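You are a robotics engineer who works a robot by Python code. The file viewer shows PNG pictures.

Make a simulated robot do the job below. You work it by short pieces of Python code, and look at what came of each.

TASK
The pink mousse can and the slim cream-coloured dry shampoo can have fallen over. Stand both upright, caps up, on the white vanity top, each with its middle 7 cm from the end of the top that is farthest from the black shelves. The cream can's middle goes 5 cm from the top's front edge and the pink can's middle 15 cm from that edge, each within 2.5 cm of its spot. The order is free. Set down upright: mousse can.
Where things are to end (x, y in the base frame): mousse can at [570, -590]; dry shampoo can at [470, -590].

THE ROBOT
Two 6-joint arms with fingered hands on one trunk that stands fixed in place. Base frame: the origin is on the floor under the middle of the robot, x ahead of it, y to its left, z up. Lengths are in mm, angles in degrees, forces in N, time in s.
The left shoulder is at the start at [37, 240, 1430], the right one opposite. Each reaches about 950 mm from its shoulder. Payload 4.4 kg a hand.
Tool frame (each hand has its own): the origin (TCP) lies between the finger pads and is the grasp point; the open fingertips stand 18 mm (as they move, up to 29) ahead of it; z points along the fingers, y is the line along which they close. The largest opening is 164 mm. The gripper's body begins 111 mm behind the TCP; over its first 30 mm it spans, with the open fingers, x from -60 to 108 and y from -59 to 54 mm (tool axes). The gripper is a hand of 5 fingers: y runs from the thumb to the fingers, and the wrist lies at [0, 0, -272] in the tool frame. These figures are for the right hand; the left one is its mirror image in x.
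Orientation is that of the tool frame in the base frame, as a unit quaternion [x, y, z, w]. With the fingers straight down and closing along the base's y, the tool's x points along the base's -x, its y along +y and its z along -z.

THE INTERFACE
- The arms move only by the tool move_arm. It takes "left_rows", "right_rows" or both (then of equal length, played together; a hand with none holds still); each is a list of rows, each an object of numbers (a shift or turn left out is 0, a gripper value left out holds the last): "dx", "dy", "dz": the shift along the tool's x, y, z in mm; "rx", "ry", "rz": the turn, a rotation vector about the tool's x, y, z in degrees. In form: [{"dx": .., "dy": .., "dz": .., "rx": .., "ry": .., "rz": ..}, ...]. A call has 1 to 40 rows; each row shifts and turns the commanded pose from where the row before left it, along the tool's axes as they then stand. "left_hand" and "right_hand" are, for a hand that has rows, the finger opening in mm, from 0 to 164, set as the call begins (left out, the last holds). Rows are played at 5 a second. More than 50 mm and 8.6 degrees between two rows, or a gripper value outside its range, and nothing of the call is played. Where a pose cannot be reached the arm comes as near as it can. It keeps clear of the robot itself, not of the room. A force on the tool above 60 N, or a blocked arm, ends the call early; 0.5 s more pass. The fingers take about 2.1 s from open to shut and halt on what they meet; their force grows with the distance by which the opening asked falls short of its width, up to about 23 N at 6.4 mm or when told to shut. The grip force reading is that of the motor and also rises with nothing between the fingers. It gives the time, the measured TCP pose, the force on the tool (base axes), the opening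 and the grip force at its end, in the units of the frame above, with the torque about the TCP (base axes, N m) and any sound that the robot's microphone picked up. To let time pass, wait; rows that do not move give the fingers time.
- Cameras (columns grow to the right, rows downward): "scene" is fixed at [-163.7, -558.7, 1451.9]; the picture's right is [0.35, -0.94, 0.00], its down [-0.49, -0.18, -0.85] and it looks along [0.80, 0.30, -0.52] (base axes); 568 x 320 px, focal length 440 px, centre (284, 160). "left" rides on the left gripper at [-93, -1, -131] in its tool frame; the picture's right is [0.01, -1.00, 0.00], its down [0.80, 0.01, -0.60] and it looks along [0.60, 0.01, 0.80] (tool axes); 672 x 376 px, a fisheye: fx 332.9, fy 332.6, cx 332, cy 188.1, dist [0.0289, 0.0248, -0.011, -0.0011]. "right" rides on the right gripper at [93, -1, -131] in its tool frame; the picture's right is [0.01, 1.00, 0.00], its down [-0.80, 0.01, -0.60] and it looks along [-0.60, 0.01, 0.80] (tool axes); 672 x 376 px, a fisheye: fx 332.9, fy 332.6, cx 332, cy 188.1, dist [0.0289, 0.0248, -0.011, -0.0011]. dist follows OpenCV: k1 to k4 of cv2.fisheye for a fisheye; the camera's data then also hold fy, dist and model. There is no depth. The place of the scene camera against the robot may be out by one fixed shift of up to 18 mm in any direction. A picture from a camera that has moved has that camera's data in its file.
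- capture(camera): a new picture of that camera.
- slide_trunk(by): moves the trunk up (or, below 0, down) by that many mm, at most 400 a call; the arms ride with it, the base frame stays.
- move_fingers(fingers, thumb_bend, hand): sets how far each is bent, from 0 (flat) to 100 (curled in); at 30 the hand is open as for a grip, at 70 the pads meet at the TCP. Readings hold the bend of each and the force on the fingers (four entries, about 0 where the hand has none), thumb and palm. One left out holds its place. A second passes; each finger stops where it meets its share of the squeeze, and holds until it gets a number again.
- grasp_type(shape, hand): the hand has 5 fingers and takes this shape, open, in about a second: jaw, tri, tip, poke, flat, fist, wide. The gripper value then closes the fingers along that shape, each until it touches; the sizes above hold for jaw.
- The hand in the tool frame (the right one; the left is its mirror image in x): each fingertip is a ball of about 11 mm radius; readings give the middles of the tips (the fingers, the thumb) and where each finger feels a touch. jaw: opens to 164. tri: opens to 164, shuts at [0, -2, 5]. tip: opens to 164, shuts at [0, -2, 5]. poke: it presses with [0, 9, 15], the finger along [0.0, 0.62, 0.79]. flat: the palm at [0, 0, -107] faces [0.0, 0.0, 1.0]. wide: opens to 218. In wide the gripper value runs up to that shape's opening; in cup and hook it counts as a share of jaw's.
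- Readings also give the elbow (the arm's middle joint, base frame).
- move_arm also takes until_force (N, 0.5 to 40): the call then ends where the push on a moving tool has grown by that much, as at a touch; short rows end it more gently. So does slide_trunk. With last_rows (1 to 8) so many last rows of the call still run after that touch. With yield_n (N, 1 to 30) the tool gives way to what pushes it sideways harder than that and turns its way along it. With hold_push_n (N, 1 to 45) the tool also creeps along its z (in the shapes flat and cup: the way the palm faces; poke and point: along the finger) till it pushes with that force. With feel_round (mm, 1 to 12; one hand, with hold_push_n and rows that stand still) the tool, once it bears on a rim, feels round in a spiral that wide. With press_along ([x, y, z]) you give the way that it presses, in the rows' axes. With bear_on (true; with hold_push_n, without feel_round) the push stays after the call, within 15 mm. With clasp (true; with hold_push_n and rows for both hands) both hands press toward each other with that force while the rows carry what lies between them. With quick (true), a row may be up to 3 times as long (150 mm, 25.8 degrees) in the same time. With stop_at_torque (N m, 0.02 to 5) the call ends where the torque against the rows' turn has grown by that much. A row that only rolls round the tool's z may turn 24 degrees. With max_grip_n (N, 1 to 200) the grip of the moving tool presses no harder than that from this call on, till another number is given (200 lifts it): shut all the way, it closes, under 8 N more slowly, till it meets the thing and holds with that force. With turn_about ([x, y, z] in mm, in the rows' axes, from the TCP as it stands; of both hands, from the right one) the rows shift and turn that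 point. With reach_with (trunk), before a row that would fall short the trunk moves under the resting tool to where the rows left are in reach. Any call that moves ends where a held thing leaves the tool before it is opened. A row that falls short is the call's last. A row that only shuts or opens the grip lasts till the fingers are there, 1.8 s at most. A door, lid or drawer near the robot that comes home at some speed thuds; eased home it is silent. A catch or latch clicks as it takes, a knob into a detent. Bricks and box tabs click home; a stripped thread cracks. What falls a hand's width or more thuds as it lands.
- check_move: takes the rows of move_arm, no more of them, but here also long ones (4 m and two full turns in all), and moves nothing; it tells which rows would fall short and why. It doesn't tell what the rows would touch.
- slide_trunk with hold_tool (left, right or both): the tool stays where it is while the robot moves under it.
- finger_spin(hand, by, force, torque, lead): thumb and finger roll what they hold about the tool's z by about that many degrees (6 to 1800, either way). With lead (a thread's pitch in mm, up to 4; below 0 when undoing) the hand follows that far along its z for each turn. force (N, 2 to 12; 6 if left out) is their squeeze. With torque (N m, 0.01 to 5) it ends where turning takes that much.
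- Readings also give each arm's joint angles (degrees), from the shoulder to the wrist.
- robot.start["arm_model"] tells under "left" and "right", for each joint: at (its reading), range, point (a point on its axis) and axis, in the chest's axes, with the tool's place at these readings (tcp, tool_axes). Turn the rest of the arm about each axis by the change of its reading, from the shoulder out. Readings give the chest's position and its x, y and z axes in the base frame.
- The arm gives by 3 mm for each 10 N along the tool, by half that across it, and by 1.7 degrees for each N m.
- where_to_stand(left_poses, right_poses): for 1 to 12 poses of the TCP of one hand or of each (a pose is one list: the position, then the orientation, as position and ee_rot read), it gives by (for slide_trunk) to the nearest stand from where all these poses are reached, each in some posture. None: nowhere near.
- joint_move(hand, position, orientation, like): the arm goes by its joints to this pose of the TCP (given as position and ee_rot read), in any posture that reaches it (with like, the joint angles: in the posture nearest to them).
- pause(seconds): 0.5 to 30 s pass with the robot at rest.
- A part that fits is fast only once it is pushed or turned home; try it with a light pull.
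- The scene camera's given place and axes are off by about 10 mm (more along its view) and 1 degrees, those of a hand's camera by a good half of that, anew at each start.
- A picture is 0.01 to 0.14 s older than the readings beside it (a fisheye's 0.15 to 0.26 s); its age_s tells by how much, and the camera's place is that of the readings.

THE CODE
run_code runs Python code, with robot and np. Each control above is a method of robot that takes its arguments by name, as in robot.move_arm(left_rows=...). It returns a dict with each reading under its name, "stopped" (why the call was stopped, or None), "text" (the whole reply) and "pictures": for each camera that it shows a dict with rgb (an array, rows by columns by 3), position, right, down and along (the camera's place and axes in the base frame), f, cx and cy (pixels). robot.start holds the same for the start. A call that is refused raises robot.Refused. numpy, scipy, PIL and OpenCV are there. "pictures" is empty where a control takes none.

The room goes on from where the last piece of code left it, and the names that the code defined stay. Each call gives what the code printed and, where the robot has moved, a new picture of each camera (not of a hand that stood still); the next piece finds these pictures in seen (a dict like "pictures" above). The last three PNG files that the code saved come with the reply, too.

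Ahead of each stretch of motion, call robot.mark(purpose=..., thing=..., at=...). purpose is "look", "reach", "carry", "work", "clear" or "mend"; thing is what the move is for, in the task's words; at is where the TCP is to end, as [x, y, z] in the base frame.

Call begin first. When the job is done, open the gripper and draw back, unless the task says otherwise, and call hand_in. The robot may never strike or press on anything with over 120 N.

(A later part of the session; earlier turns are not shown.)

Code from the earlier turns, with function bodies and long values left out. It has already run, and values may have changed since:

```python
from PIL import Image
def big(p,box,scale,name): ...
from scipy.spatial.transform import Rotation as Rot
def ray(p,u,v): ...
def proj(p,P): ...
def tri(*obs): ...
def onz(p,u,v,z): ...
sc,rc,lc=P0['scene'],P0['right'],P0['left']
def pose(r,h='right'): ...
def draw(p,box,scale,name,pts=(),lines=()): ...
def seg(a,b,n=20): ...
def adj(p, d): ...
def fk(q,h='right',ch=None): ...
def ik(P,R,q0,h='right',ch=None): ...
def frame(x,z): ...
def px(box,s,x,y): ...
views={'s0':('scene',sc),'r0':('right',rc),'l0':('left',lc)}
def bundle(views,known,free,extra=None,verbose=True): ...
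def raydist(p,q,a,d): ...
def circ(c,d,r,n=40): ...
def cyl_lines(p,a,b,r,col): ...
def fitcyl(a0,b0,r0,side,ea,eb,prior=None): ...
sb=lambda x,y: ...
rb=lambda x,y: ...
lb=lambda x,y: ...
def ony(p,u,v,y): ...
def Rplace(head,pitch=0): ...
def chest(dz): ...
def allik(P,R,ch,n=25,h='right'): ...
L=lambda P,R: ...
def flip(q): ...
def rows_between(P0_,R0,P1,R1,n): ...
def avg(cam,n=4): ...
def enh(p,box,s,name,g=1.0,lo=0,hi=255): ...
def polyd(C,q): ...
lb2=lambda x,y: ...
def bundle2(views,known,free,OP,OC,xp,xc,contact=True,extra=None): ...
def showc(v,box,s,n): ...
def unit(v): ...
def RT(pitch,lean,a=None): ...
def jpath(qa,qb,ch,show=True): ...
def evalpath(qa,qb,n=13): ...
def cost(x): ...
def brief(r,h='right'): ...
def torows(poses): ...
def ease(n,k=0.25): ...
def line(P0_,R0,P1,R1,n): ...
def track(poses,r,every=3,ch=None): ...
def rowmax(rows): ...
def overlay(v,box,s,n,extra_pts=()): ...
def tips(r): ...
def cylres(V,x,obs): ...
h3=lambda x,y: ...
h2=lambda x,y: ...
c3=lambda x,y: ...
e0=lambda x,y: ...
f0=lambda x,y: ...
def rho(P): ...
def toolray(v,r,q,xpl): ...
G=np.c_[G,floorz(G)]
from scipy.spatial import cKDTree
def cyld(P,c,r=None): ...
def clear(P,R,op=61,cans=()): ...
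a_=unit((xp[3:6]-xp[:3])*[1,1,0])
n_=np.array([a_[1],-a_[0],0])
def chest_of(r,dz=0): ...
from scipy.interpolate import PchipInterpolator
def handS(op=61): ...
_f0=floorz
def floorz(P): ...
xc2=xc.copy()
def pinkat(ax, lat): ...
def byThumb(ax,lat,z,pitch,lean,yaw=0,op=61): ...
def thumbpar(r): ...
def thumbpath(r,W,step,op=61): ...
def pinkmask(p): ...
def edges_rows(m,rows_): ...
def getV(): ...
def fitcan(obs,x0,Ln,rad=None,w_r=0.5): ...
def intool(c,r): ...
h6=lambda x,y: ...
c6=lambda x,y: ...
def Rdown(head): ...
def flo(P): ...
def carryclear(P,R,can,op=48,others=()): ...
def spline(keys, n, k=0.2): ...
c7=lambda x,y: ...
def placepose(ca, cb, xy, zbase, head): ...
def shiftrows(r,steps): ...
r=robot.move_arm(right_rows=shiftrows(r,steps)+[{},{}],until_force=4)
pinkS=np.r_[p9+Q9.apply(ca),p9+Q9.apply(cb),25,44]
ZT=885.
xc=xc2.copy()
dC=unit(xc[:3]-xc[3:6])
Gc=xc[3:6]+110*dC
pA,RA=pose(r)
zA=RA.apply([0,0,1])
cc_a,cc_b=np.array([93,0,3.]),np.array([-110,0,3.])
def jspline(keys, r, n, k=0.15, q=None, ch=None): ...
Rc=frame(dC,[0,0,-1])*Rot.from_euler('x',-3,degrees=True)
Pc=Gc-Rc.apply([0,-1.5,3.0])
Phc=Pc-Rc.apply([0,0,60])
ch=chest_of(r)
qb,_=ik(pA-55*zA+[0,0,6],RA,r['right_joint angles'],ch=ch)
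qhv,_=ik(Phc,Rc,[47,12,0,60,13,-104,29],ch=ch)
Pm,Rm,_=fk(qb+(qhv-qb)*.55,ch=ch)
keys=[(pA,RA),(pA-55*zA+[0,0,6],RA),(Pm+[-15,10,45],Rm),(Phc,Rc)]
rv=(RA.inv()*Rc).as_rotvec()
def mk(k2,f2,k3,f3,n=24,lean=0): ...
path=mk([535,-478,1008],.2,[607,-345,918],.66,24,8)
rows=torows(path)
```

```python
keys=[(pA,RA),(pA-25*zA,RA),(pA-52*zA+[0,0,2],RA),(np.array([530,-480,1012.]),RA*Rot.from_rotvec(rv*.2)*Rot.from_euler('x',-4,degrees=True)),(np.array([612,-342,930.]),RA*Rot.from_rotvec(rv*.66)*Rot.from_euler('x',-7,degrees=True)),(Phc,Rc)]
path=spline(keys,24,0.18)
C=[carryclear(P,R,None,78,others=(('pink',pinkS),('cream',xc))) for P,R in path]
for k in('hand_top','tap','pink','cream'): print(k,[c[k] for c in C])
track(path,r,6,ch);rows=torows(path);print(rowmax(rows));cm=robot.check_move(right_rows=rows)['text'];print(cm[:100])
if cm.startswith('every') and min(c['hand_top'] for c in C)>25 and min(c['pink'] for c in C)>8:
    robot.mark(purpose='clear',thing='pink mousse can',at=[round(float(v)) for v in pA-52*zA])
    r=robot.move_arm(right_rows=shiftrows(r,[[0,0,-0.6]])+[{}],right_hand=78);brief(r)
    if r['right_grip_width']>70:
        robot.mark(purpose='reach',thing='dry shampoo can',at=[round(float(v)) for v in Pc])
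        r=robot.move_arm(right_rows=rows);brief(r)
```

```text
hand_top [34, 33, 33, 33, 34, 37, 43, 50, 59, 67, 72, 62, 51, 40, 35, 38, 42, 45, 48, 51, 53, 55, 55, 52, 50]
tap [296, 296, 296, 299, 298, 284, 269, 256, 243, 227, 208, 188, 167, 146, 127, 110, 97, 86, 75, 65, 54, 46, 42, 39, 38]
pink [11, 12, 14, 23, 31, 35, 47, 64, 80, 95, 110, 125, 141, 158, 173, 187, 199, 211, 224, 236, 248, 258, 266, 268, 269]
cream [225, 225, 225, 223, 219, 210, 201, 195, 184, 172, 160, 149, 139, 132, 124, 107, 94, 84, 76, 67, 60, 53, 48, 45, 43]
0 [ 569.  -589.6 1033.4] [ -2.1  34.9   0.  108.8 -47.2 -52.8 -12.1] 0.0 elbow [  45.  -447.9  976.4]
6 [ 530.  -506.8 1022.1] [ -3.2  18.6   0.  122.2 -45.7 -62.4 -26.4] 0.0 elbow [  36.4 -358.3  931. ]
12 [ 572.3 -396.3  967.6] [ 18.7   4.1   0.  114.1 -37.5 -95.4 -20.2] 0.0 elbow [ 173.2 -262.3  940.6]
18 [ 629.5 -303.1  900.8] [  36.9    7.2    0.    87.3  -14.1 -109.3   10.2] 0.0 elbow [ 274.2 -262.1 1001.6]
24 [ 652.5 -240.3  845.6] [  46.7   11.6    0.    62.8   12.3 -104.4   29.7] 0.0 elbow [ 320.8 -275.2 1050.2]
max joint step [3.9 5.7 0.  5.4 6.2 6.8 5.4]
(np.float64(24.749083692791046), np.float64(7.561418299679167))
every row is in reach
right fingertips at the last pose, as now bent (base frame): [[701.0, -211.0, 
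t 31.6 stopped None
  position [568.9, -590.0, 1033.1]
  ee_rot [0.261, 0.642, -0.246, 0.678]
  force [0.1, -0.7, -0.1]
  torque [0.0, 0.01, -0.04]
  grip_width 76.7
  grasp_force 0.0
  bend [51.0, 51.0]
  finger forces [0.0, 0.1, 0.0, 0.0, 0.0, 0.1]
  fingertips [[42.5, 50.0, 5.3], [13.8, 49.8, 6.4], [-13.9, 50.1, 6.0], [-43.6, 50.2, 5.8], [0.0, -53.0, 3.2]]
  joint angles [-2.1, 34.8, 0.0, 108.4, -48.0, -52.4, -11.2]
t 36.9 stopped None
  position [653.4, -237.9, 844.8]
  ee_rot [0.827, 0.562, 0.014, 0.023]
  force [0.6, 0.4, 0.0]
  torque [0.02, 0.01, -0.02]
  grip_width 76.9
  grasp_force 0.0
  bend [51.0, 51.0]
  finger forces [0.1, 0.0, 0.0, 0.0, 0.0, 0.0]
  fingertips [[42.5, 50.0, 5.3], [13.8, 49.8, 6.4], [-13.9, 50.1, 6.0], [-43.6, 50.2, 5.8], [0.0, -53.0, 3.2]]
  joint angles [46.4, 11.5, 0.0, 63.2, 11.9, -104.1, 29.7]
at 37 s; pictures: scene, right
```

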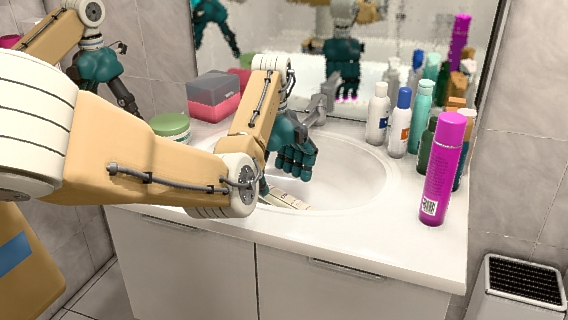

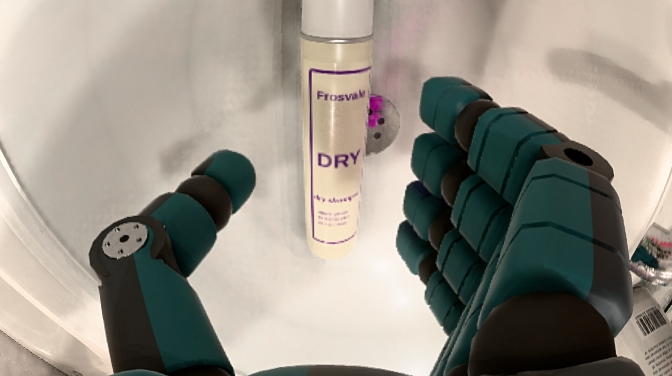

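```python
views['r10']=('right',seen['right']);views['s10']=('scene',seen['scene']);R10=r
overlay('r10',(240,0,440,280),4,'a.png',tips(r))
enh(seen['right'],(240,0,440,280),4,'b.png',2.0,40,255)
enh(seen['scene'],(245,165,325,220),14,'c.png',2.0,60,255)
```

```text
at 37 s; pictures: a.png, b.png, c.png
```

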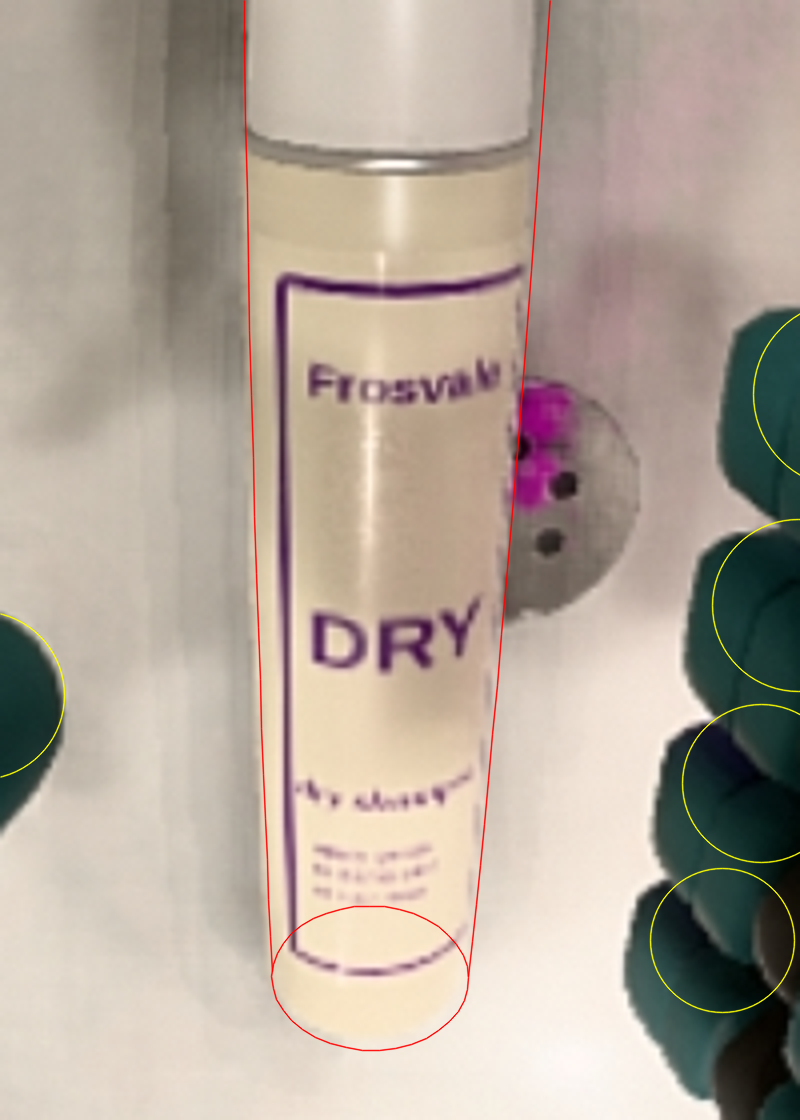

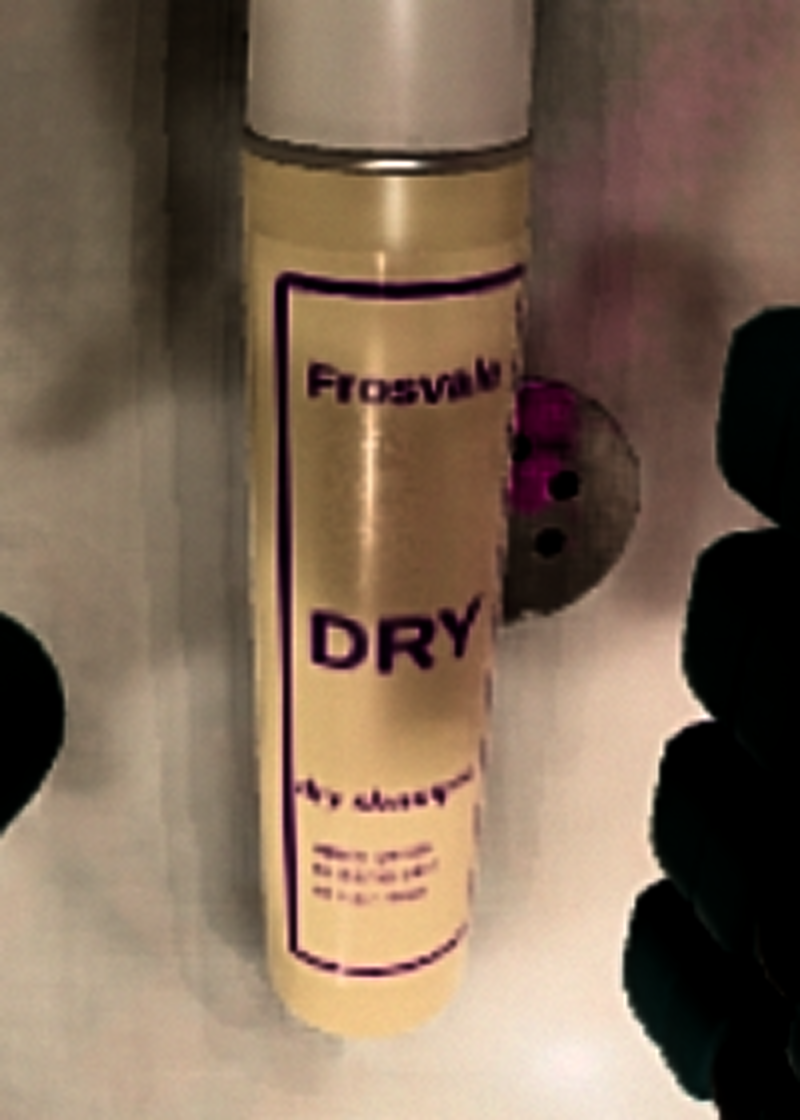

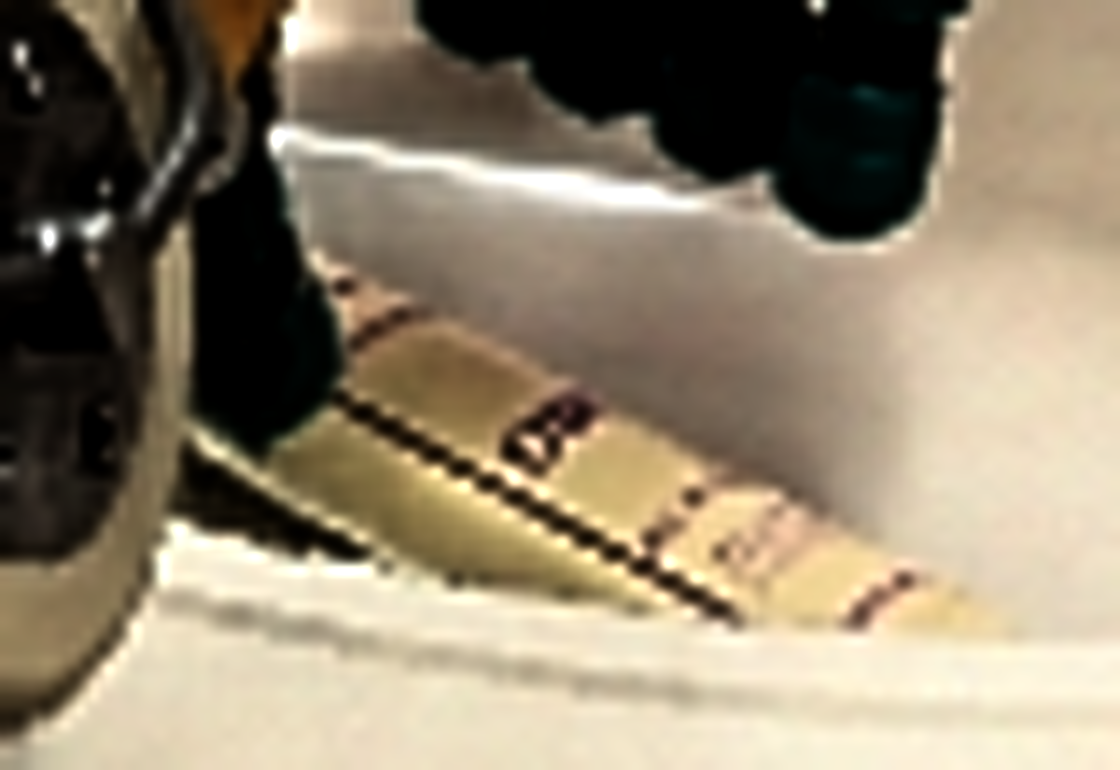

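```python
h10=lambda x,y:(240+x/4,y/4);c10=lambda x,y:(245+x/14,165+y/14);c9=lambda x,y:(235+x/14,165+y/14);h7=lambda x,y:(170+x/9,y/9)
O10={'dcap':0.5,'side':[('r10',h10(*q)) for q in[(243,200),(246,400),(254,680),(267,950),(531,200),(518,420),(495,680),(468,950)]]+[('s10',c10(*q)) for q in[(400,295),(620,410),(820,515),(980,598),(230,455),(380,548)]]+[('s9',c9(*q)) for q in[(470,262),(640,355),(400,470),(500,530)]]+[('r7',h7(*q)) for q in[(222,50),(225,450),(793,200),(765,480)]],
 'cap':[('s9',c9(*q)) for q in[(185,270),(215,205),(270,175)]],
 'base':[('r10',h10(*q)) for q in[(365,1037),(300,1018),(435,1015)]]+[('r7',h7(*q)) for q in[(500,647),(330,622),(680,603)]],
 'ring':[('r10',h10(*q)) for q in[(395,165),(270,148),(510,148)]]+[('s9',c9(*q)) for q in[(328,355),(345,318),(400,258)]]}
xc10=fitcan(O10,xc,204,21,1.0);print(xc10,np.linalg.norm(xc10[:3]-xc10[3:6]));intool(xc10,r)
xc=xc10;dC=unit(xc[:3]-xc[3:6]);Gc=xc[3:6]+112*dC
Rc=frame(dC,[0,0,-1])*Rot.from_euler('x',-1,degrees=True);Pc=Gc-Rc.apply([0,-1.5,2.5]);print(Pc,clear(Pc,Rc,77,cans=(('cream',xc),)),clear(Pc,Rc,62,cans=(('cream',xc),)))
```

```text
res [-0.7 -0.   0.6  0.6 -0.9  0.1 -0.  -0.1 -0.3  0.3  0.9  1.5 -0.4 -0.2 -0.8 -0.5 -0.6 -0.6 -0.1  0.4  1.1  0.7 -0.2 -0.5  0.5 -0.9 -0.2 -1.3  0.7
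  0.5 -0.2 -7.4 -0.   1.6 -0.2 -0.2  0. ]
[ 687.8 -154.2  786.3  613.6 -344.1  777.3   21.1   37.1] 204.12137207596396
tool: cap [90.7 -1.9 58.2] base [-113.2   -1.5   67.9] at x=0 [ 0.  -1.8 62.5] slope deg y,z [-0.1 -2.7] r 21.1
[ 655.7 -240.4  784.8] {'bowl': (4, 0), 'tap': 62, 'cream': np.float64(15.4)} {'bowl': (7, 0), 'tap': 62, 'cream': np.float64(7.9)}
at 37 s; pictures: none, as the robot has not moved
```

```python
dC2=unit(dC*[1,1,0.75]);Rc=frame(dC2,[0,0,-1])*Rot.from_euler('x',-1,degrees=True);Pc=Gc-Rc.apply([0,-1.5,3.0])
path=line(*pose(r),Pc,Rc,8);rows=torows(path)
robot.mark(purpose='reach',thing='dry shampoo can',at=[round(float(v)) for v in Pc])
r=robot.move_arm(right_rows=rows,right_hand=62,until_force=8);brief(r);print(Pc)
intool(xc,r)
```

```text
t 40.4 stopped None
  position [656.3, -241.3, 786.0]
  ee_rot [0.827, 0.563, 0.01, 0.006]
  force [1.8, 0.5, 2.5]
  torque [0.04, 0.12, -0.07]
  grip_width 61.4
  grasp_force 0.0
  bend [55.0, 55.0]
  finger forces [0.1, 0.1, 0.1, 0.1, 2.7, 0.0]
  fingertips [[42.4, 42.2, 6.5], [13.5, 41.7, 7.2], [-14.0, 41.6, 6.4], [-43.4, 41.6, 7.3], [-0.1, -45.8, 2.9]]
  joint angles [47.1, 11.2, 0.0, 51.5, 12.9, -94.6, 27.8]
[ 655.7 -240.4  785.3]
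tool: cap [92.6 -2.6  0.5] base [-111.4   -2.2    7.6] at x=0 [ 0.  -2.4  3.7] slope deg y,z [-0.1 -2. ] r 21.1
at 40 s; pictures: scene, right
```

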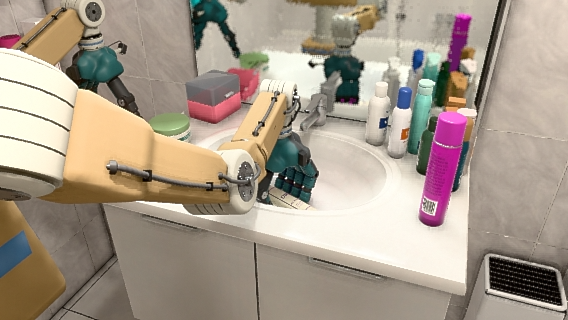

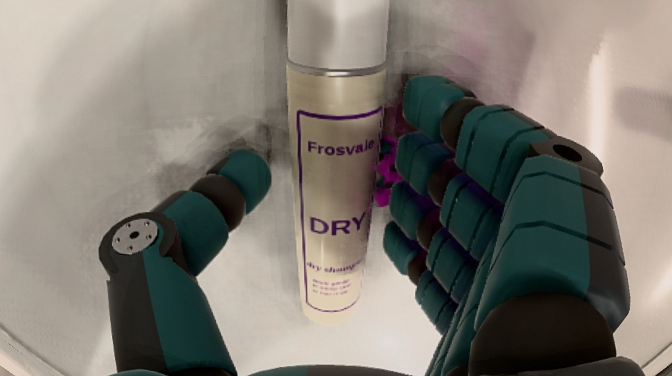

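```python
r=robot.move_arm(right_rows=[{},{}],right_hand=24);brief(r)
```

```text
t 42.6 stopped None
  position [656.0, -240.9, 786.3]
  ee_rot [0.827, 0.562, 0.01, 0.007]
  force [0.7, -0.4, 0.3]
  torque [0.01, -0.04, 0.03]
  grip_width 37.9
  grasp_force 23.0
  bend [61.0, 60.0]
  finger forces [5.3, 5.5, 5.7, 6.0, 22.4, 0.0]
  fingertips [[42.7, 29.2, 6.7], [13.6, 28.6, 7.0], [-14.2, 28.6, 7.2], [-42.6, 29.2, 6.0], [0.1, -32.4, 1.3]]
  joint angles [46.9, 11.1, 0.0, 52.0, 12.8, -94.8, 27.8]
at 43 s; pictures: scene, right
```

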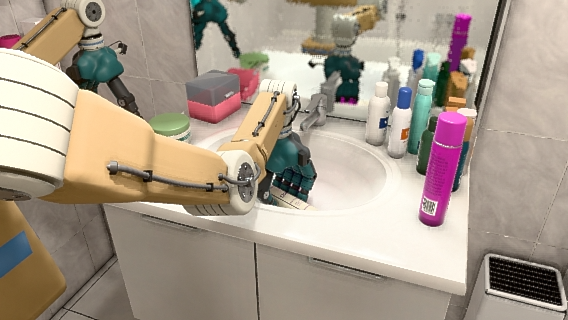

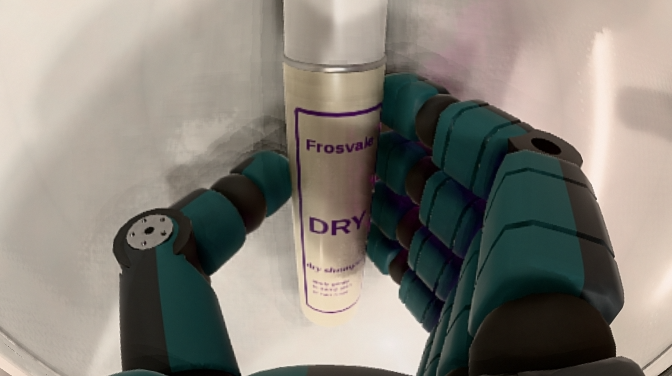

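```python
def floorz(P): return _f0(P)+np.interp(rho(P),[.3,.55,.72,.9,1],[0,3,8,9,9])
G[:,2]=floorz(G);GT=cKDTree(G)
views['r11']=('right',seen['right']);R11=r
pB,RB=pose(r);ch=chest_of(r)
ka,kb=np.array([92.6,-3.5,1.5]),np.array([-111.4,-3.2,6.5]);canC=(ka,kb,21)
Pq,Rq=placepose(ka,kb,[470,-590],ZT+20,-57);print(Pq)
rv=(RB.inv()*Rq).as_rotvec();print(np.degrees(rv),np.degrees(np.linalg.norm(rv)))
def mk2(K,n=26):
    keys=[(pB,RB)]+[(np.array(k,float),RB*Rot.from_rotvec(rv*f)) for k,f in K]+[(Pq,Rq)]
    return spline(keys,n,0.18)
def report(path,can,op,others):
    C=[carryclear(P,R,can,op,others=others) for P,R in path]
    for k in C[0]: print(k,[c[k] for c in C])
    track(path,r,3,ch);rows=torows(path);print(rowmax(rows));cm=robot.check_move(right_rows=rows)['text'];print(cm[:200]);return rows,C,cm
path=mk2([(pB+[-3,-2,30],0.0),([620,-280,900],.14),([525,-390,1005],.5),([468,-520,1035],.88)])
rows,C,cm=report(path,canC,40,(('pink',pinkS),))
```

```text
[ 465.1 -588.7 1016.5]
[-92.5  46.6  95.2] 140.70210994785194
hand_top [11, 19, 31, 46, 49, 48, 48, 50, 53, 57, 60, 66, 72, 78, 84, 91, 95, 97, 98, 99, 99, 98, 95, 89, 82, 76, 71]
can_top [-11, -2, 10, 24, 36, 43, 40, 18, -6, -5, 5, 13, 19, 23, 25, 26, 27, 28, 29, 30, 31, 31, 31, 27, 23, 19, 16]
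tap [61, 57, 50, 43, 42, 55, 79, 97, 103, 115, 133, 155, 179, 201, 223, 245, 268, 292, 312, 321, 326, 330, 336, 341, 347, 353, 357]
bottles [146, 145, 144, 146, 149, 157, 169, 176, 183, 194, 202, 206, 209, 211, 209, 209, 214, 215, 211, 208, 205, 203, 200, 193, 185, 180, 177]
pink [229, 225, 219, 211, 201, 188, 178, 172, 167, 160, 148, 140, 136, 135, 130, 123, 116, 106, 97, 90, 83, 71, 61, 54, 46, 39, 36]
0 [ 656.  -240.9  786.3] [ 47.3  11.2   0.   51.2  13.  -94.8  27.8] 0.0 elbow [ 322.8 -269.2 1052.7]
3 [ 651.3 -244.4  825.7] [  46.4   12.4    0.    59.4   14.1 -101.7   29.2] 0.0 elbow [ 319.6 -277.8 1050.1]
6 [ 624.5 -274.9  892.1] [  35.7   17.2    0.    88.5   17.5 -108.1   42.9] 0.0 elbow [ 270.6 -321.2 1010.6]
9 [ 587.3 -314.8  945.8] [  24.    23.7    0.   112.8   18.4 -105.3   61.5] 0.0 elbow [ 206.1 -371.9  984.1]
12 [ 545.5 -361.1  988.9] [ 12.7  32.3   0.  129.5  15.7 -98.2  80.8] 0.0 elbow [ 136.1 -427.5  982.6]
15 [ 513.9 -408.  1012. ] [  1.2  35.5   0.  137.8   2.8 -88.   97.9] 0.0 elbow [  64.6 -448.3  980.6]
18 [ 486.9 -453.8 1027. ] [ -7.6  29.9   0.  139.5 -17.5 -77.8 112.1] 0.0 elbow [   8.2 -419.8  961.4]
21 [ 469.6 -506.7 1034.7] [-11.   25.3   0.  134.4 -37.1 -70.2 131.7] 0.0 elbow [ -14.5 -393.8  950. ]
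24 [ 465.5 -565.2 1024.7] [ -9.9  26.9   0.  124.2 -49.5 -69.3 153.8] 0.0 elbow [  -6.9 -403.3  953.8]
26 [ 465.1 -588.7 1016.5] [ -8.8  28.    0.  119.4 -52.9 -69.8 161.9] 0.0 elbow [  -0.1 -409.4  956.3]
max joint step [ 4.3  3.   0.  10.7  7.   3.5  8. ]
(np.float64(28.02184442074943), np.float64(7.4355788499850295))
every row is in reach
right fingertips at the last pose, as now bent (base frame): [[448.0, -611.0, 1061.0], [447.0, -611.0, 1032.0], [447.0, -610.0, 1004.0], [446.0, -610.0, 975.0], [495.0, -573.0, 1
at 43 s; pictures: scene
```

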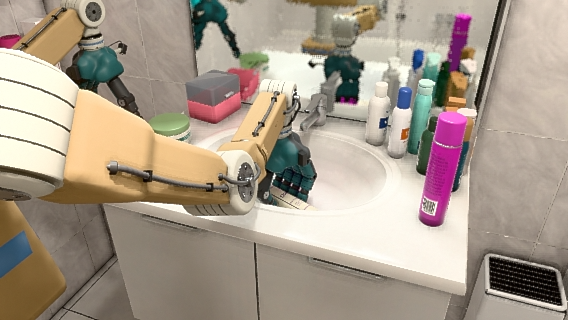

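```python
for K in ([(pB+[-3,-2,30],0.0),([640,-258,900],.14),([590,-320,1005],.42),([495,-470,1055],.82)],):
    path=mk2(K);rows,C,cm=report(path,canC,40,(('pink',pinkS),))
```

```text
hand_top [11, 19, 31, 47, 53, 56, 61, 69, 78, 89, 98, 102, 102, 104, 108, 113, 117, 120, 121, 121, 119, 112, 103, 93, 84, 77, 71]
can_top [-11, -3, 10, 25, 42, 57, 67, 74, 74, 64, 47, 40, 37, 39, 43, 45, 48, 50, 52, 52, 52, 47, 40, 33, 26, 20, 16]
tap [61, 57, 50, 42, 39, 50, 70, 83, 89, 100, 114, 129, 147, 168, 193, 220, 249, 272, 288, 299, 308, 317, 327, 337, 345, 352, 357]
bottles [146, 145, 144, 146, 150, 158, 169, 176, 180, 187, 192, 194, 198, 197, 202, 202, 206, 214, 214, 209, 203, 197, 193, 186, 181, 179, 177]
pink [229, 225, 219, 212, 205, 200, 197, 196, 193, 189, 178, 168, 161, 156, 153, 143, 132, 120, 106, 92, 82, 69, 55, 49, 42, 38, 36]
0 [ 656.  -240.9  786.3] [ 47.3  11.2   0.   51.2  13.  -94.8  27.8] 0.0 elbow [ 322.8 -269.2 1052.7]
3 [ 651.7 -244.   827.1] [  46.4   12.4    0.    59.8   14.1 -101.7   29.5] 0.0 elbow [ 319.4 -277.8 1049.9]
6 [ 639.5 -258.5  901.8] [  36.9   14.9    0.    88.5   14.5 -106.6   45.7] 0.0 elbow [ 276.4 -306.4 1011.5]
9 [ 615.8 -287.   966.6] [  28.5   17.6    0.   110.6   10.5 -105.7   61.8] 0.0 elbow [ 232.5 -331.9  985. ]
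12 [ 585.6 -326.  1009.1] [  20.1   19.4    0.   125.3    2.5 -100.9   74.8] 0.0 elbow [ 183.6 -350.9  963.9]
15 [ 548.7 -375.2 1035.2] [  9.3  18.    0.  135.  -11.7 -90.5  87.6] 0.0 elbow [ 116.9 -349.6  939.9]
18 [ 511.1 -434.5 1052.2] [ -0.5  17.1   0.  137.7 -27.3 -78.1 105.3] 0.0 elbow [  52.9 -347.   929.4]
21 [ 484.6 -501.5 1050.8] [ -6.4  21.2   0.  132.9 -41.  -71.2 130.4] 0.0 elbow [  14.6 -371.1  937.5]
24 [ 469.2 -565.6 1027.3] [ -8.9  26.6   0.  123.6 -50.1 -69.7 154. ] 0.0 elbow [  -0.5 -401.4  952.1]
26 [ 465.1 -588.7 1016.5] [ -8.8  28.    0.  119.4 -52.9 -69.8 161.9] 0.0 elbow [  -0.1 -409.4  956.3]
max joint step [ 3.7  2.2  0.  10.6  5.2  4.3  9.3]
(np.float64(27.815716920490875), np.float64(8.31690747490764))
every row is in reach
right fingertips at the last pose, as now bent (base frame): [[448.0, -612.0, 1061.0], [447.0, -611.0, 1032.0], [447.0, -611.0, 1004.0], [446.0, -610.0, 975.0], [495.0, -573.0, 1
at 43 s; pictures: scene
```

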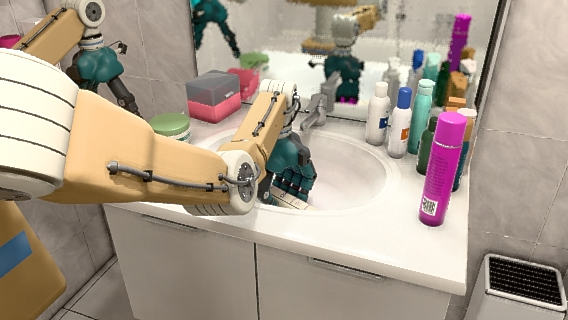

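```python
path=mk2(K,28);rows=torows(path);print(rowmax(rows))
robot.mark(purpose='carry',thing='dry shampoo can',at=[465,-589,997])
r=robot.move_arm(right_rows=rows);brief(r)
p12,Q12=pose(r);print(p12+Q12.apply(ka),p12+Q12.apply(kb))
```

```text
(np.float64(25.34028207301294), np.float64(7.595187223839406))
t 49.3 stopped None
  position [466.4, -591.3, 1017.4]
  ee_rot [0.63, -0.338, 0.614, 0.334]
  force [0.8, 0.6, -2.8]
  torque [0.01, -0.03, -0.03]
  grip_width 37.2
  grasp_force 23.7
  bend [61.0, 60.0]
  finger forces [4.9, 4.8, 4.9, 5.1, 19.9, 0.0]
  fingertips [[42.7, 29.0, 5.8], [14.0, 29.5, 5.9], [-13.4, 29.5, 6.4], [-43.0, 28.3, 6.0], [0.7, -32.8, 2.6]]
  joint angles [-8.6, 28.2, 0.0, 118.9, -53.1, -69.3, 161.9]
[ 471.7 -592.1 1109.9] [ 470.7 -593.2  905.9]
at 49 s; pictures: scene, right
```

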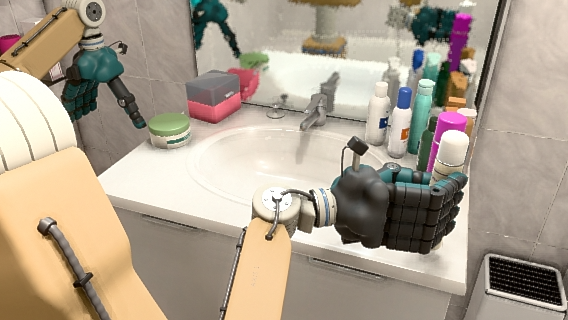

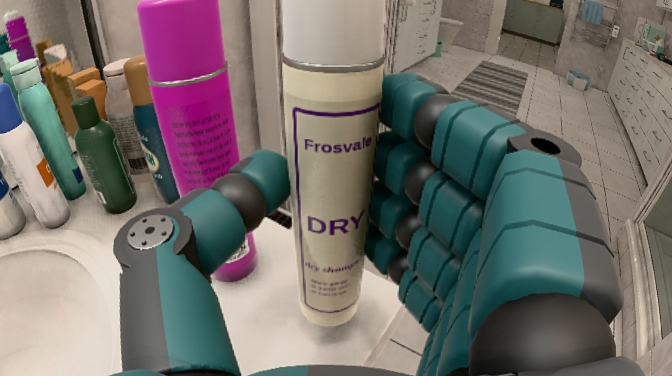

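```python
views['r12']=('right',seen['right']);views['s12']=('scene',seen['scene']);R12=r
xc=np.r_[p12+Q12.apply(ka),p12+Q12.apply(kb),21,37];xp=pinkS
enh(seen['right'],(260,0,420,340),4,'a.png',1.3)
enh(seen['scene'],(410,100,490,270),7,'b.png',1.5)
V=getV()
draw(V['r12'],(100,0,480,376),3,'c.png',lines=cyl_lines(V['r12'],xc[:3],xc[3:6],21,(255,0,0))+cyl_lines(V['r12'],xp[:3],xp[3:6],25,(0,0,255))+[(np.vstack([seg([700,-660,ZT],[420,-660,ZT]),seg([420,-660,ZT],[420,-500,ZT])]),(0,160,0)),(circ(np.array([470,-590,ZT]),np.array([0,0,1.]),21),(0,160,0))])
```

```text
at 49 s; pictures: a.png, b.png, c.png
```

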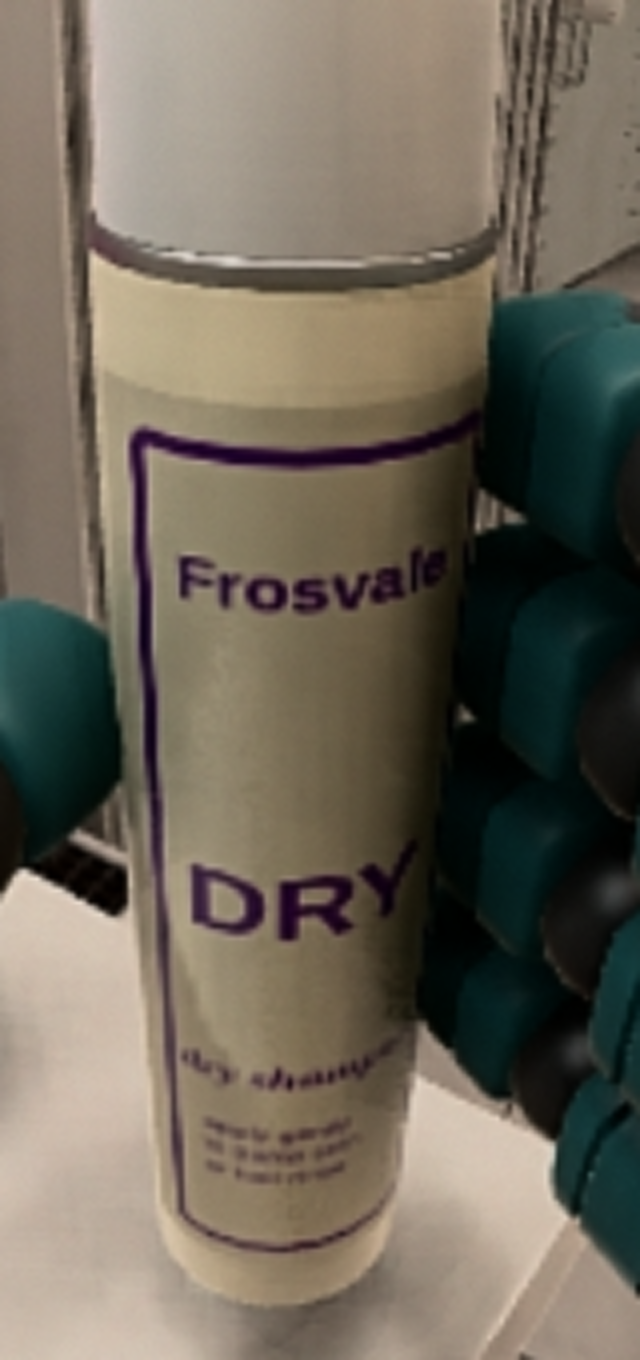

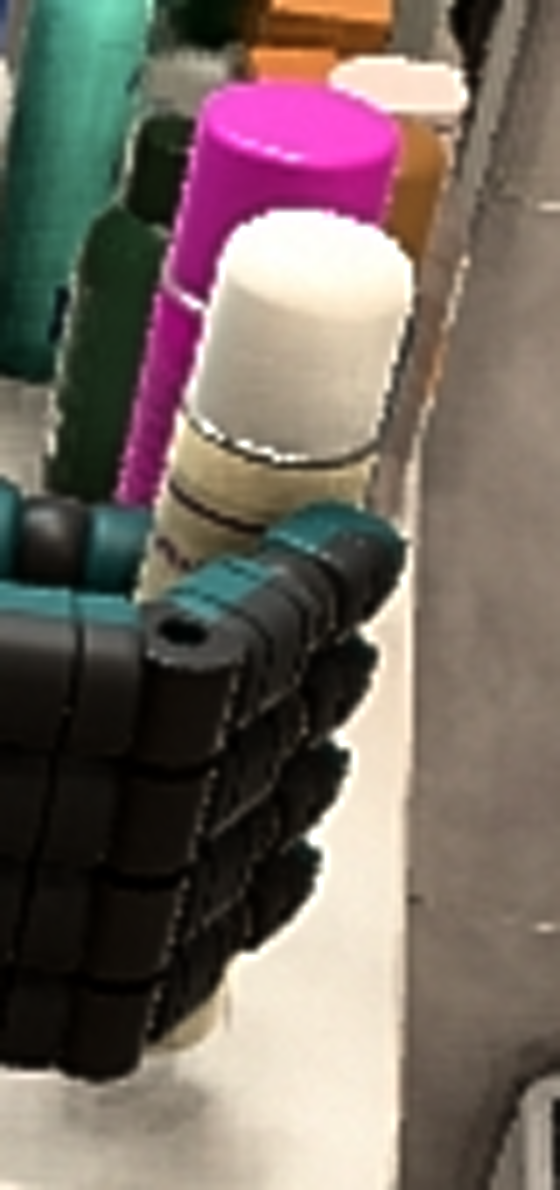

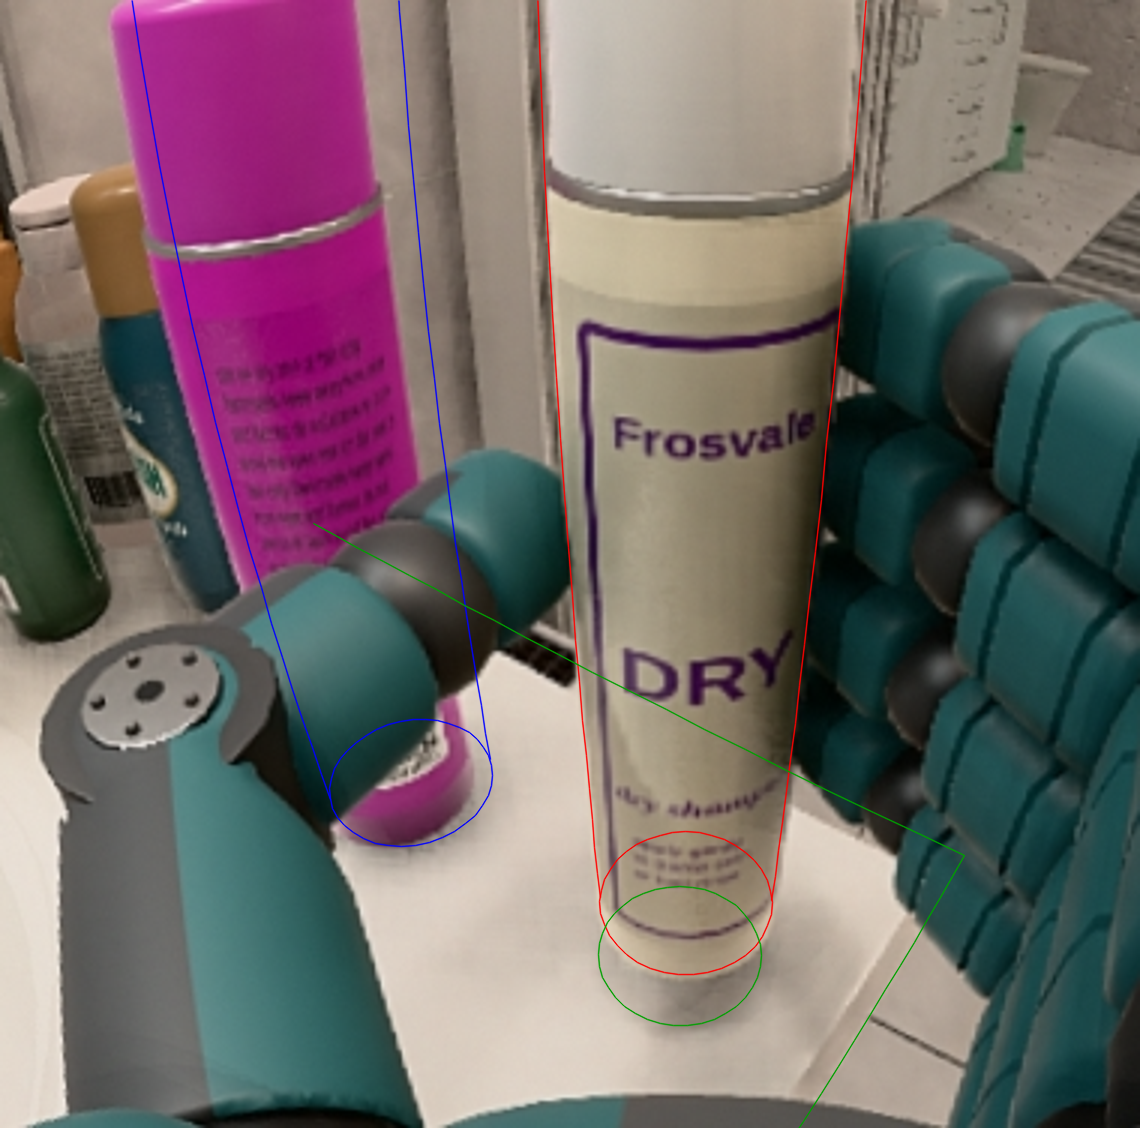

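```python
h12=lambda x,y:(260+x/4,y/4);c12=lambda x,y:(410+x/7,100+y/7);g12=lambda x,y:(100+x/3,y/3)
O12={'dcap':0.5,'side':[('r12',h12(*q)) for q in[(88,290),(104,550),(128,930),(152,1180),(495,275),(459,715),(413,1100),(398,1200)]]+[('s12',c12(*q)) for q in[(172,440),(138,585),(368,490),(228,990)]],
 'capside':[('r12',h12(*q)) for q in[(88,50),(502,50)]]+[('s12',c12(*q)) for q in[(208,300),(405,330)]],
 'cap':[('s12',c12(*q)) for q in[(310,210),(240,225),(400,255)]],
 'base':[('r12',h12(*q)) for q in[(275,1305),(195,1278),(355,1278)]]+[('s12',c12(*q)) for q in[(175,1050),(210,1032)]],
 'ring':[('r12',h12(*q)) for q in[(295,273),(130,255),(460,254)]]+[('s12',c12(*q)) for q in[(280,462),(215,440),(350,458)]]}
x12=fitcan(O12,xc,204,21,0.7);print(x12,'tilt deg',np.degrees(unit(x12[:3]-x12[3:6])[:2]));ka2,kb2=intool(x12,r)
enh(views['s10'][1],(400,100,490,240),8,'a.png')
OPs={'dcap':1.3,'side':[('r12',g12(*q)) for q in[(155,290),(197,450),(238,580),(388,250),(417,470)]],
 'capside':[('r12',g12(*q)) for q in[(116,60),(137,200),(358,40),(373,170)]]+[('s12',c12(*q)) for q in[(193,150),(172,250),(395,180)]],
 'cap':[('s12',c12(*q)) for q in[(290,80),(215,95),(385,115)]],
 'base':[('r12',g12(*q)) for q in[(385,845),(450,820),(345,832)]],
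 'ring':[('r12',g12(*q)) for q in[(250,248),(170,250),(360,212)]]}
xps=fitcan(OPs,pinkS,219,24.8,0.7);print(xps)
```

```text
res [ 0.1 -0.4  0.6  0.3  0.3  1.1  0.3 -0.3 -0.3 -0.6  0.1  0.8 -0.9 -0.6 -0.1 -0.8  2.1  0.6  0.   0.5  0.3 -0.4  0.1  0.5  0.7  0.4 -0.5 -1.1 -0.9
 -1.6]
[ 475.3 -597.6 1116.4  467.9 -590.1  911.6   21.5   39.2] tilt deg [ 2.1 -2.1]
tool: cap [99.2 -3.4  7.9] base [-105.8   -2.5    2.2] at x=0 [ 0.  -3.   5.2] slope deg y,z [-0.3  1.6] r 21.5
res [ 0.2  0.2 -0.4  0.1 -1.  -0.4  1.5  0.1  0.4 -0.2 -0.2 -0.   0.9 -0.1  0.1  0.5  0.2 -1.1  0.7 -0.3 -0.2]
[ 580.1 -591.9 1100.4  575.2 -589.8  881.3   25.3   45.2]
at 49 s; pictures: a.png
```

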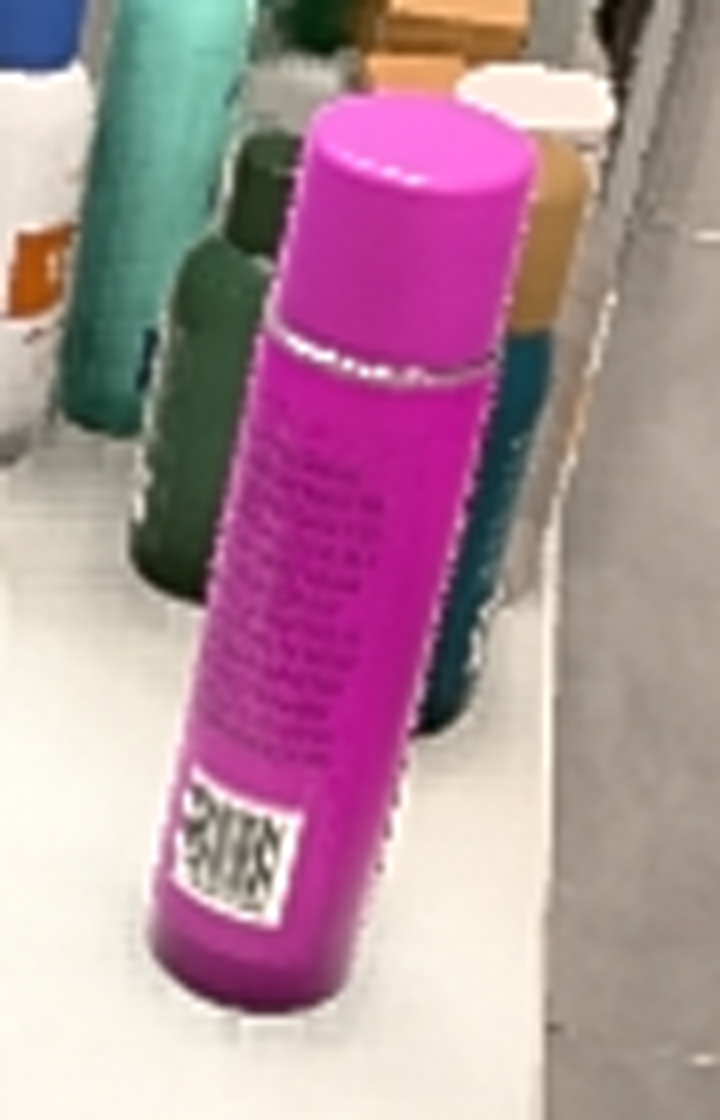

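```python
zs=np.cumsum([0,5,5,4,3,2,2,2,2,2,2,2,2,2]);fr=np.minimum(1,np.arange(len(zs))/3)
path=[(p12+np.array([-2.5*f,2.5*f,-z]),Q12*Rot.from_euler('y',1.0*f,degrees=True)) for z,f in zip(zs,fr)]
r=robot.move_arm(right_rows=torows(path),until_force=4);brief(r)
p13,Q13=pose(r);print(p13+Q13.apply(ka),p13+Q13.apply(kb),p13+Q13.apply(kb2))
```

```text
t 52.3 stopped stopped in row 13 (right hand): the force on the tool changed by as much as was asked; the commanded pose now lies on the row's line, as far along as the tool got
  position [463.7, -586.5, 989.3]
  ee_rot [0.625, -0.337, 0.619, 0.336]
  force [-0.2, 1.2, 0.2]
  torque [0.0, -0.01, 0.03]
  grip_width 37.2
  grasp_force 23.7
  bend [61.0, 60.0]
  finger forces [4.9, 5.0, 5.0, 5.3, 19.8, 0.0]
  fingertips [[42.7, 29.0, 5.8], [14.0, 29.5, 5.9], [-13.4, 29.5, 6.4], [-43.0, 28.3, 6.0], [0.7, -32.8, 2.6]]
  joint angles [-9.6, 23.9, 0.0, 114.8, -59.2, -64.8, 166.0]
[ 468.1 -586.3 1081.9] [ 469.2 -589.6  877.8] [ 466.3 -586.4  883.5]
at 52 s; pictures: scene, right
```

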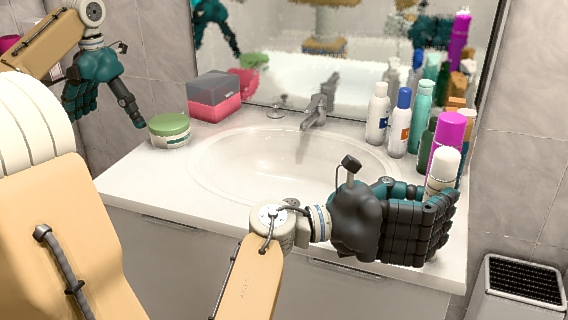

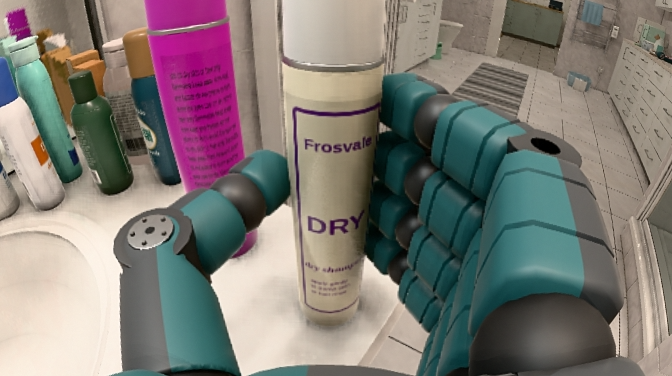

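```python
creamS=np.r_[467,-587,1086,467,-587,882,21.5,38];pinkS2=np.r_[572,-590,1103,572,-590,883,25,44]
zB=Q13.apply([0,0,1]);zB[2]=0;zB=unit(zB)
keys=[(p13,Q13),(p13-25*zB,Q13),(p13-52*zB+[0,0,3],Q13),(p13-110*zB+[0,0,30],Q13)]
path=spline(keys,9,0.3)
rows,C,cm=report(path,None,68,(('pink',pinkS2),('cream',creamS)))
if cm.startswith('every') and min(c['pink'] for c in C)>12 and min(c['cream'] for c in C)>5:
    robot.mark(purpose='clear',thing='dry shampoo can',at=[round(float(v)) for v in path[-1][0]])
    r=robot.move_arm(right_rows=[{},{}],right_hand=68);brief(r)
    if r['right_grip_width']>62:
        r=robot.move_arm(right_rows=rows);brief(r)
```

```text
hand_top [45, 45, 81, 81, 84, 87, 93, 101, 107, 111]
can_top [0, 0, 0, 0, 0, 0, 0, 0, 0, 0]
tap [351, 350, 350, 349, 350, 352, 355, 358, 361, 363]
bottles [170, 175, 184, 196, 210, 223, 237, 249, 257, 262]
pink [32, 37, 47, 61, 76, 91, 106, 119, 129, 134]
cream [10, 10, 12, 19, 30, 42, 55, 68, 77, 82]
0 [ 463.7 -586.5  989.3] [-10.   24.4   0.  115.5 -58.5 -65.3 165.6] 0.0 elbow [  -8.5 -389.2  947.1]
3 [ 445.5 -558.7  989.7] [-12.5  18.2   0.  119.5 -62.8 -63.6 162.7] 0.0 elbow [ -25.4 -352.8  935.2]
6 [ 419.5 -518.9 1001.5] [-16.1   7.7   0.  126.  -68.8 -59.5 157. ] 0.0 elbow [ -47.4 -288.8  924.5]
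9 [ 403.5 -494.4 1019.3] [-18.1  -0.3   0.  131.  -71.8 -55.4 151.4] 0.0 elbow [ -56.9 -238.8  923.5]
max joint step [1.2 3.6 0.  2.3 2.1 1.7 2.4]
(np.float64(16.64040344158485), np.float64(0.0))
every row is in reach
right fingertips at the last pose, as now bent (base frame): [[384.0, -515.0, 1062.0], [384.0, -515.0, 1033.0], [384.0, -515.0, 1005.0], [384.0, -515.0, 976.0], [434.0, -479.0, 1
t 53.9 stopped None
  position [463.7, -586.6, 989.1]
  ee_rot [0.625, -0.337, 0.619, 0.335]
  force [-0.3, 0.2, 0.3]
  torque [-0.01, 0.03, 0.0]
  grip_width 66.6
  grasp_force 0.0
  bend [54.0, 54.0]
  finger forces [0.0, 0.0, 0.0, 0.0, 0.0, 0.0]
  fingertips [[42.6, 45.4, 7.2], [13.9, 45.0, 6.5], [-13.8, 44.9, 7.4], [-43.2, 45.2, 6.7], [-0.3, -48.7, 3.6]]
  joint angles [-9.7, 23.8, 0.0, 114.8, -59.2, -64.8, 166.0]
t 56.4 stopped None
  position [403.8, -495.2, 1020.2]
  ee_rot [0.625, -0.337, 0.619, 0.336]
  force [0.1, -0.4, 0.1]
  torque [0.01, -0.02, 0.03]
  grip_width 67.2
  grasp_force 0.1
  bend [54.0, 53.0]
  finger forces [0.0, 0.0, 0.0, 0.0, 0.0, 0.1]
  fingertips [[42.6, 45.4, 7.2], [13.9, 45.0, 6.5], [-13.8, 44.9, 7.4], [-43.2, 45.2, 6.7], [-0.3, -48.7, 3.6]]
  joint angles [-17.9, 0.3, 0.0, 130.3, -72.0, -55.6, 152.4]
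at 56 s; pictures: scene, right
```

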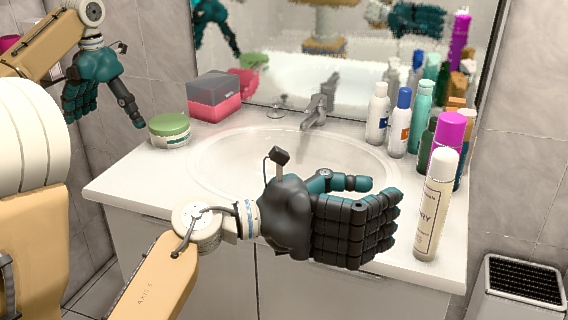

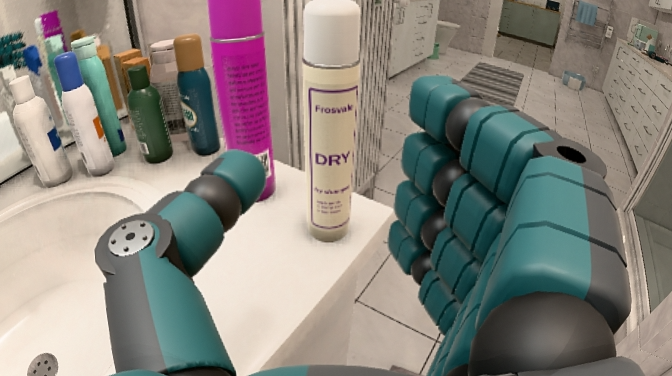

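```python
views['r14']=('right',seen['right']);views['s14']=('scene',seen['scene']);V=getV();Z=882.
z_=np.array([0,0,1.])
ln=[(np.vstack([seg([700,-660,Z],[420,-660,Z]),seg([420,-660,Z],[420,-450,Z])]),(0,160,0))]+[(circ(np.array([x,-590,Z]),z_,rr),(255,0,0)) for x,rr in((470,21),(570,25))]
draw(V['r14'],(180,0,440,300),4,'a.png',lines=ln)
draw(V['s14'],(380,100,500,300),5,'b.png',lines=ln)
Image.fromarray(np.vstack([np.asarray(sc['rgb'])[60:210,130:490],np.asarray(seen['scene']['rgb'])[60:210,130:490]]).astype(np.uint8)).resize((1440,1200),Image.BICUBIC).save('c.png')
print('cream foot, hand cam',onz(V['r14'],328,242,Z),'scene',onz(V['s14'],423.5,262.5,Z))
print('pink foot, scene',onz(V['s10'],400+255/8,100+1013/8,Z))
print('corner, hand cam',onz(V['r14'],394,209,Z-4))
```

```text
cream foot, hand cam [ 454.8 -568.8  882. ] scene [ 446.1 -589.8  882. ]
pink foot, scene [ 550.  -595.5  882. ]
corner, hand cam [ 424.7 -654.3  878. ]
at 56 s; pictures: a.png, b.png, c.png
```

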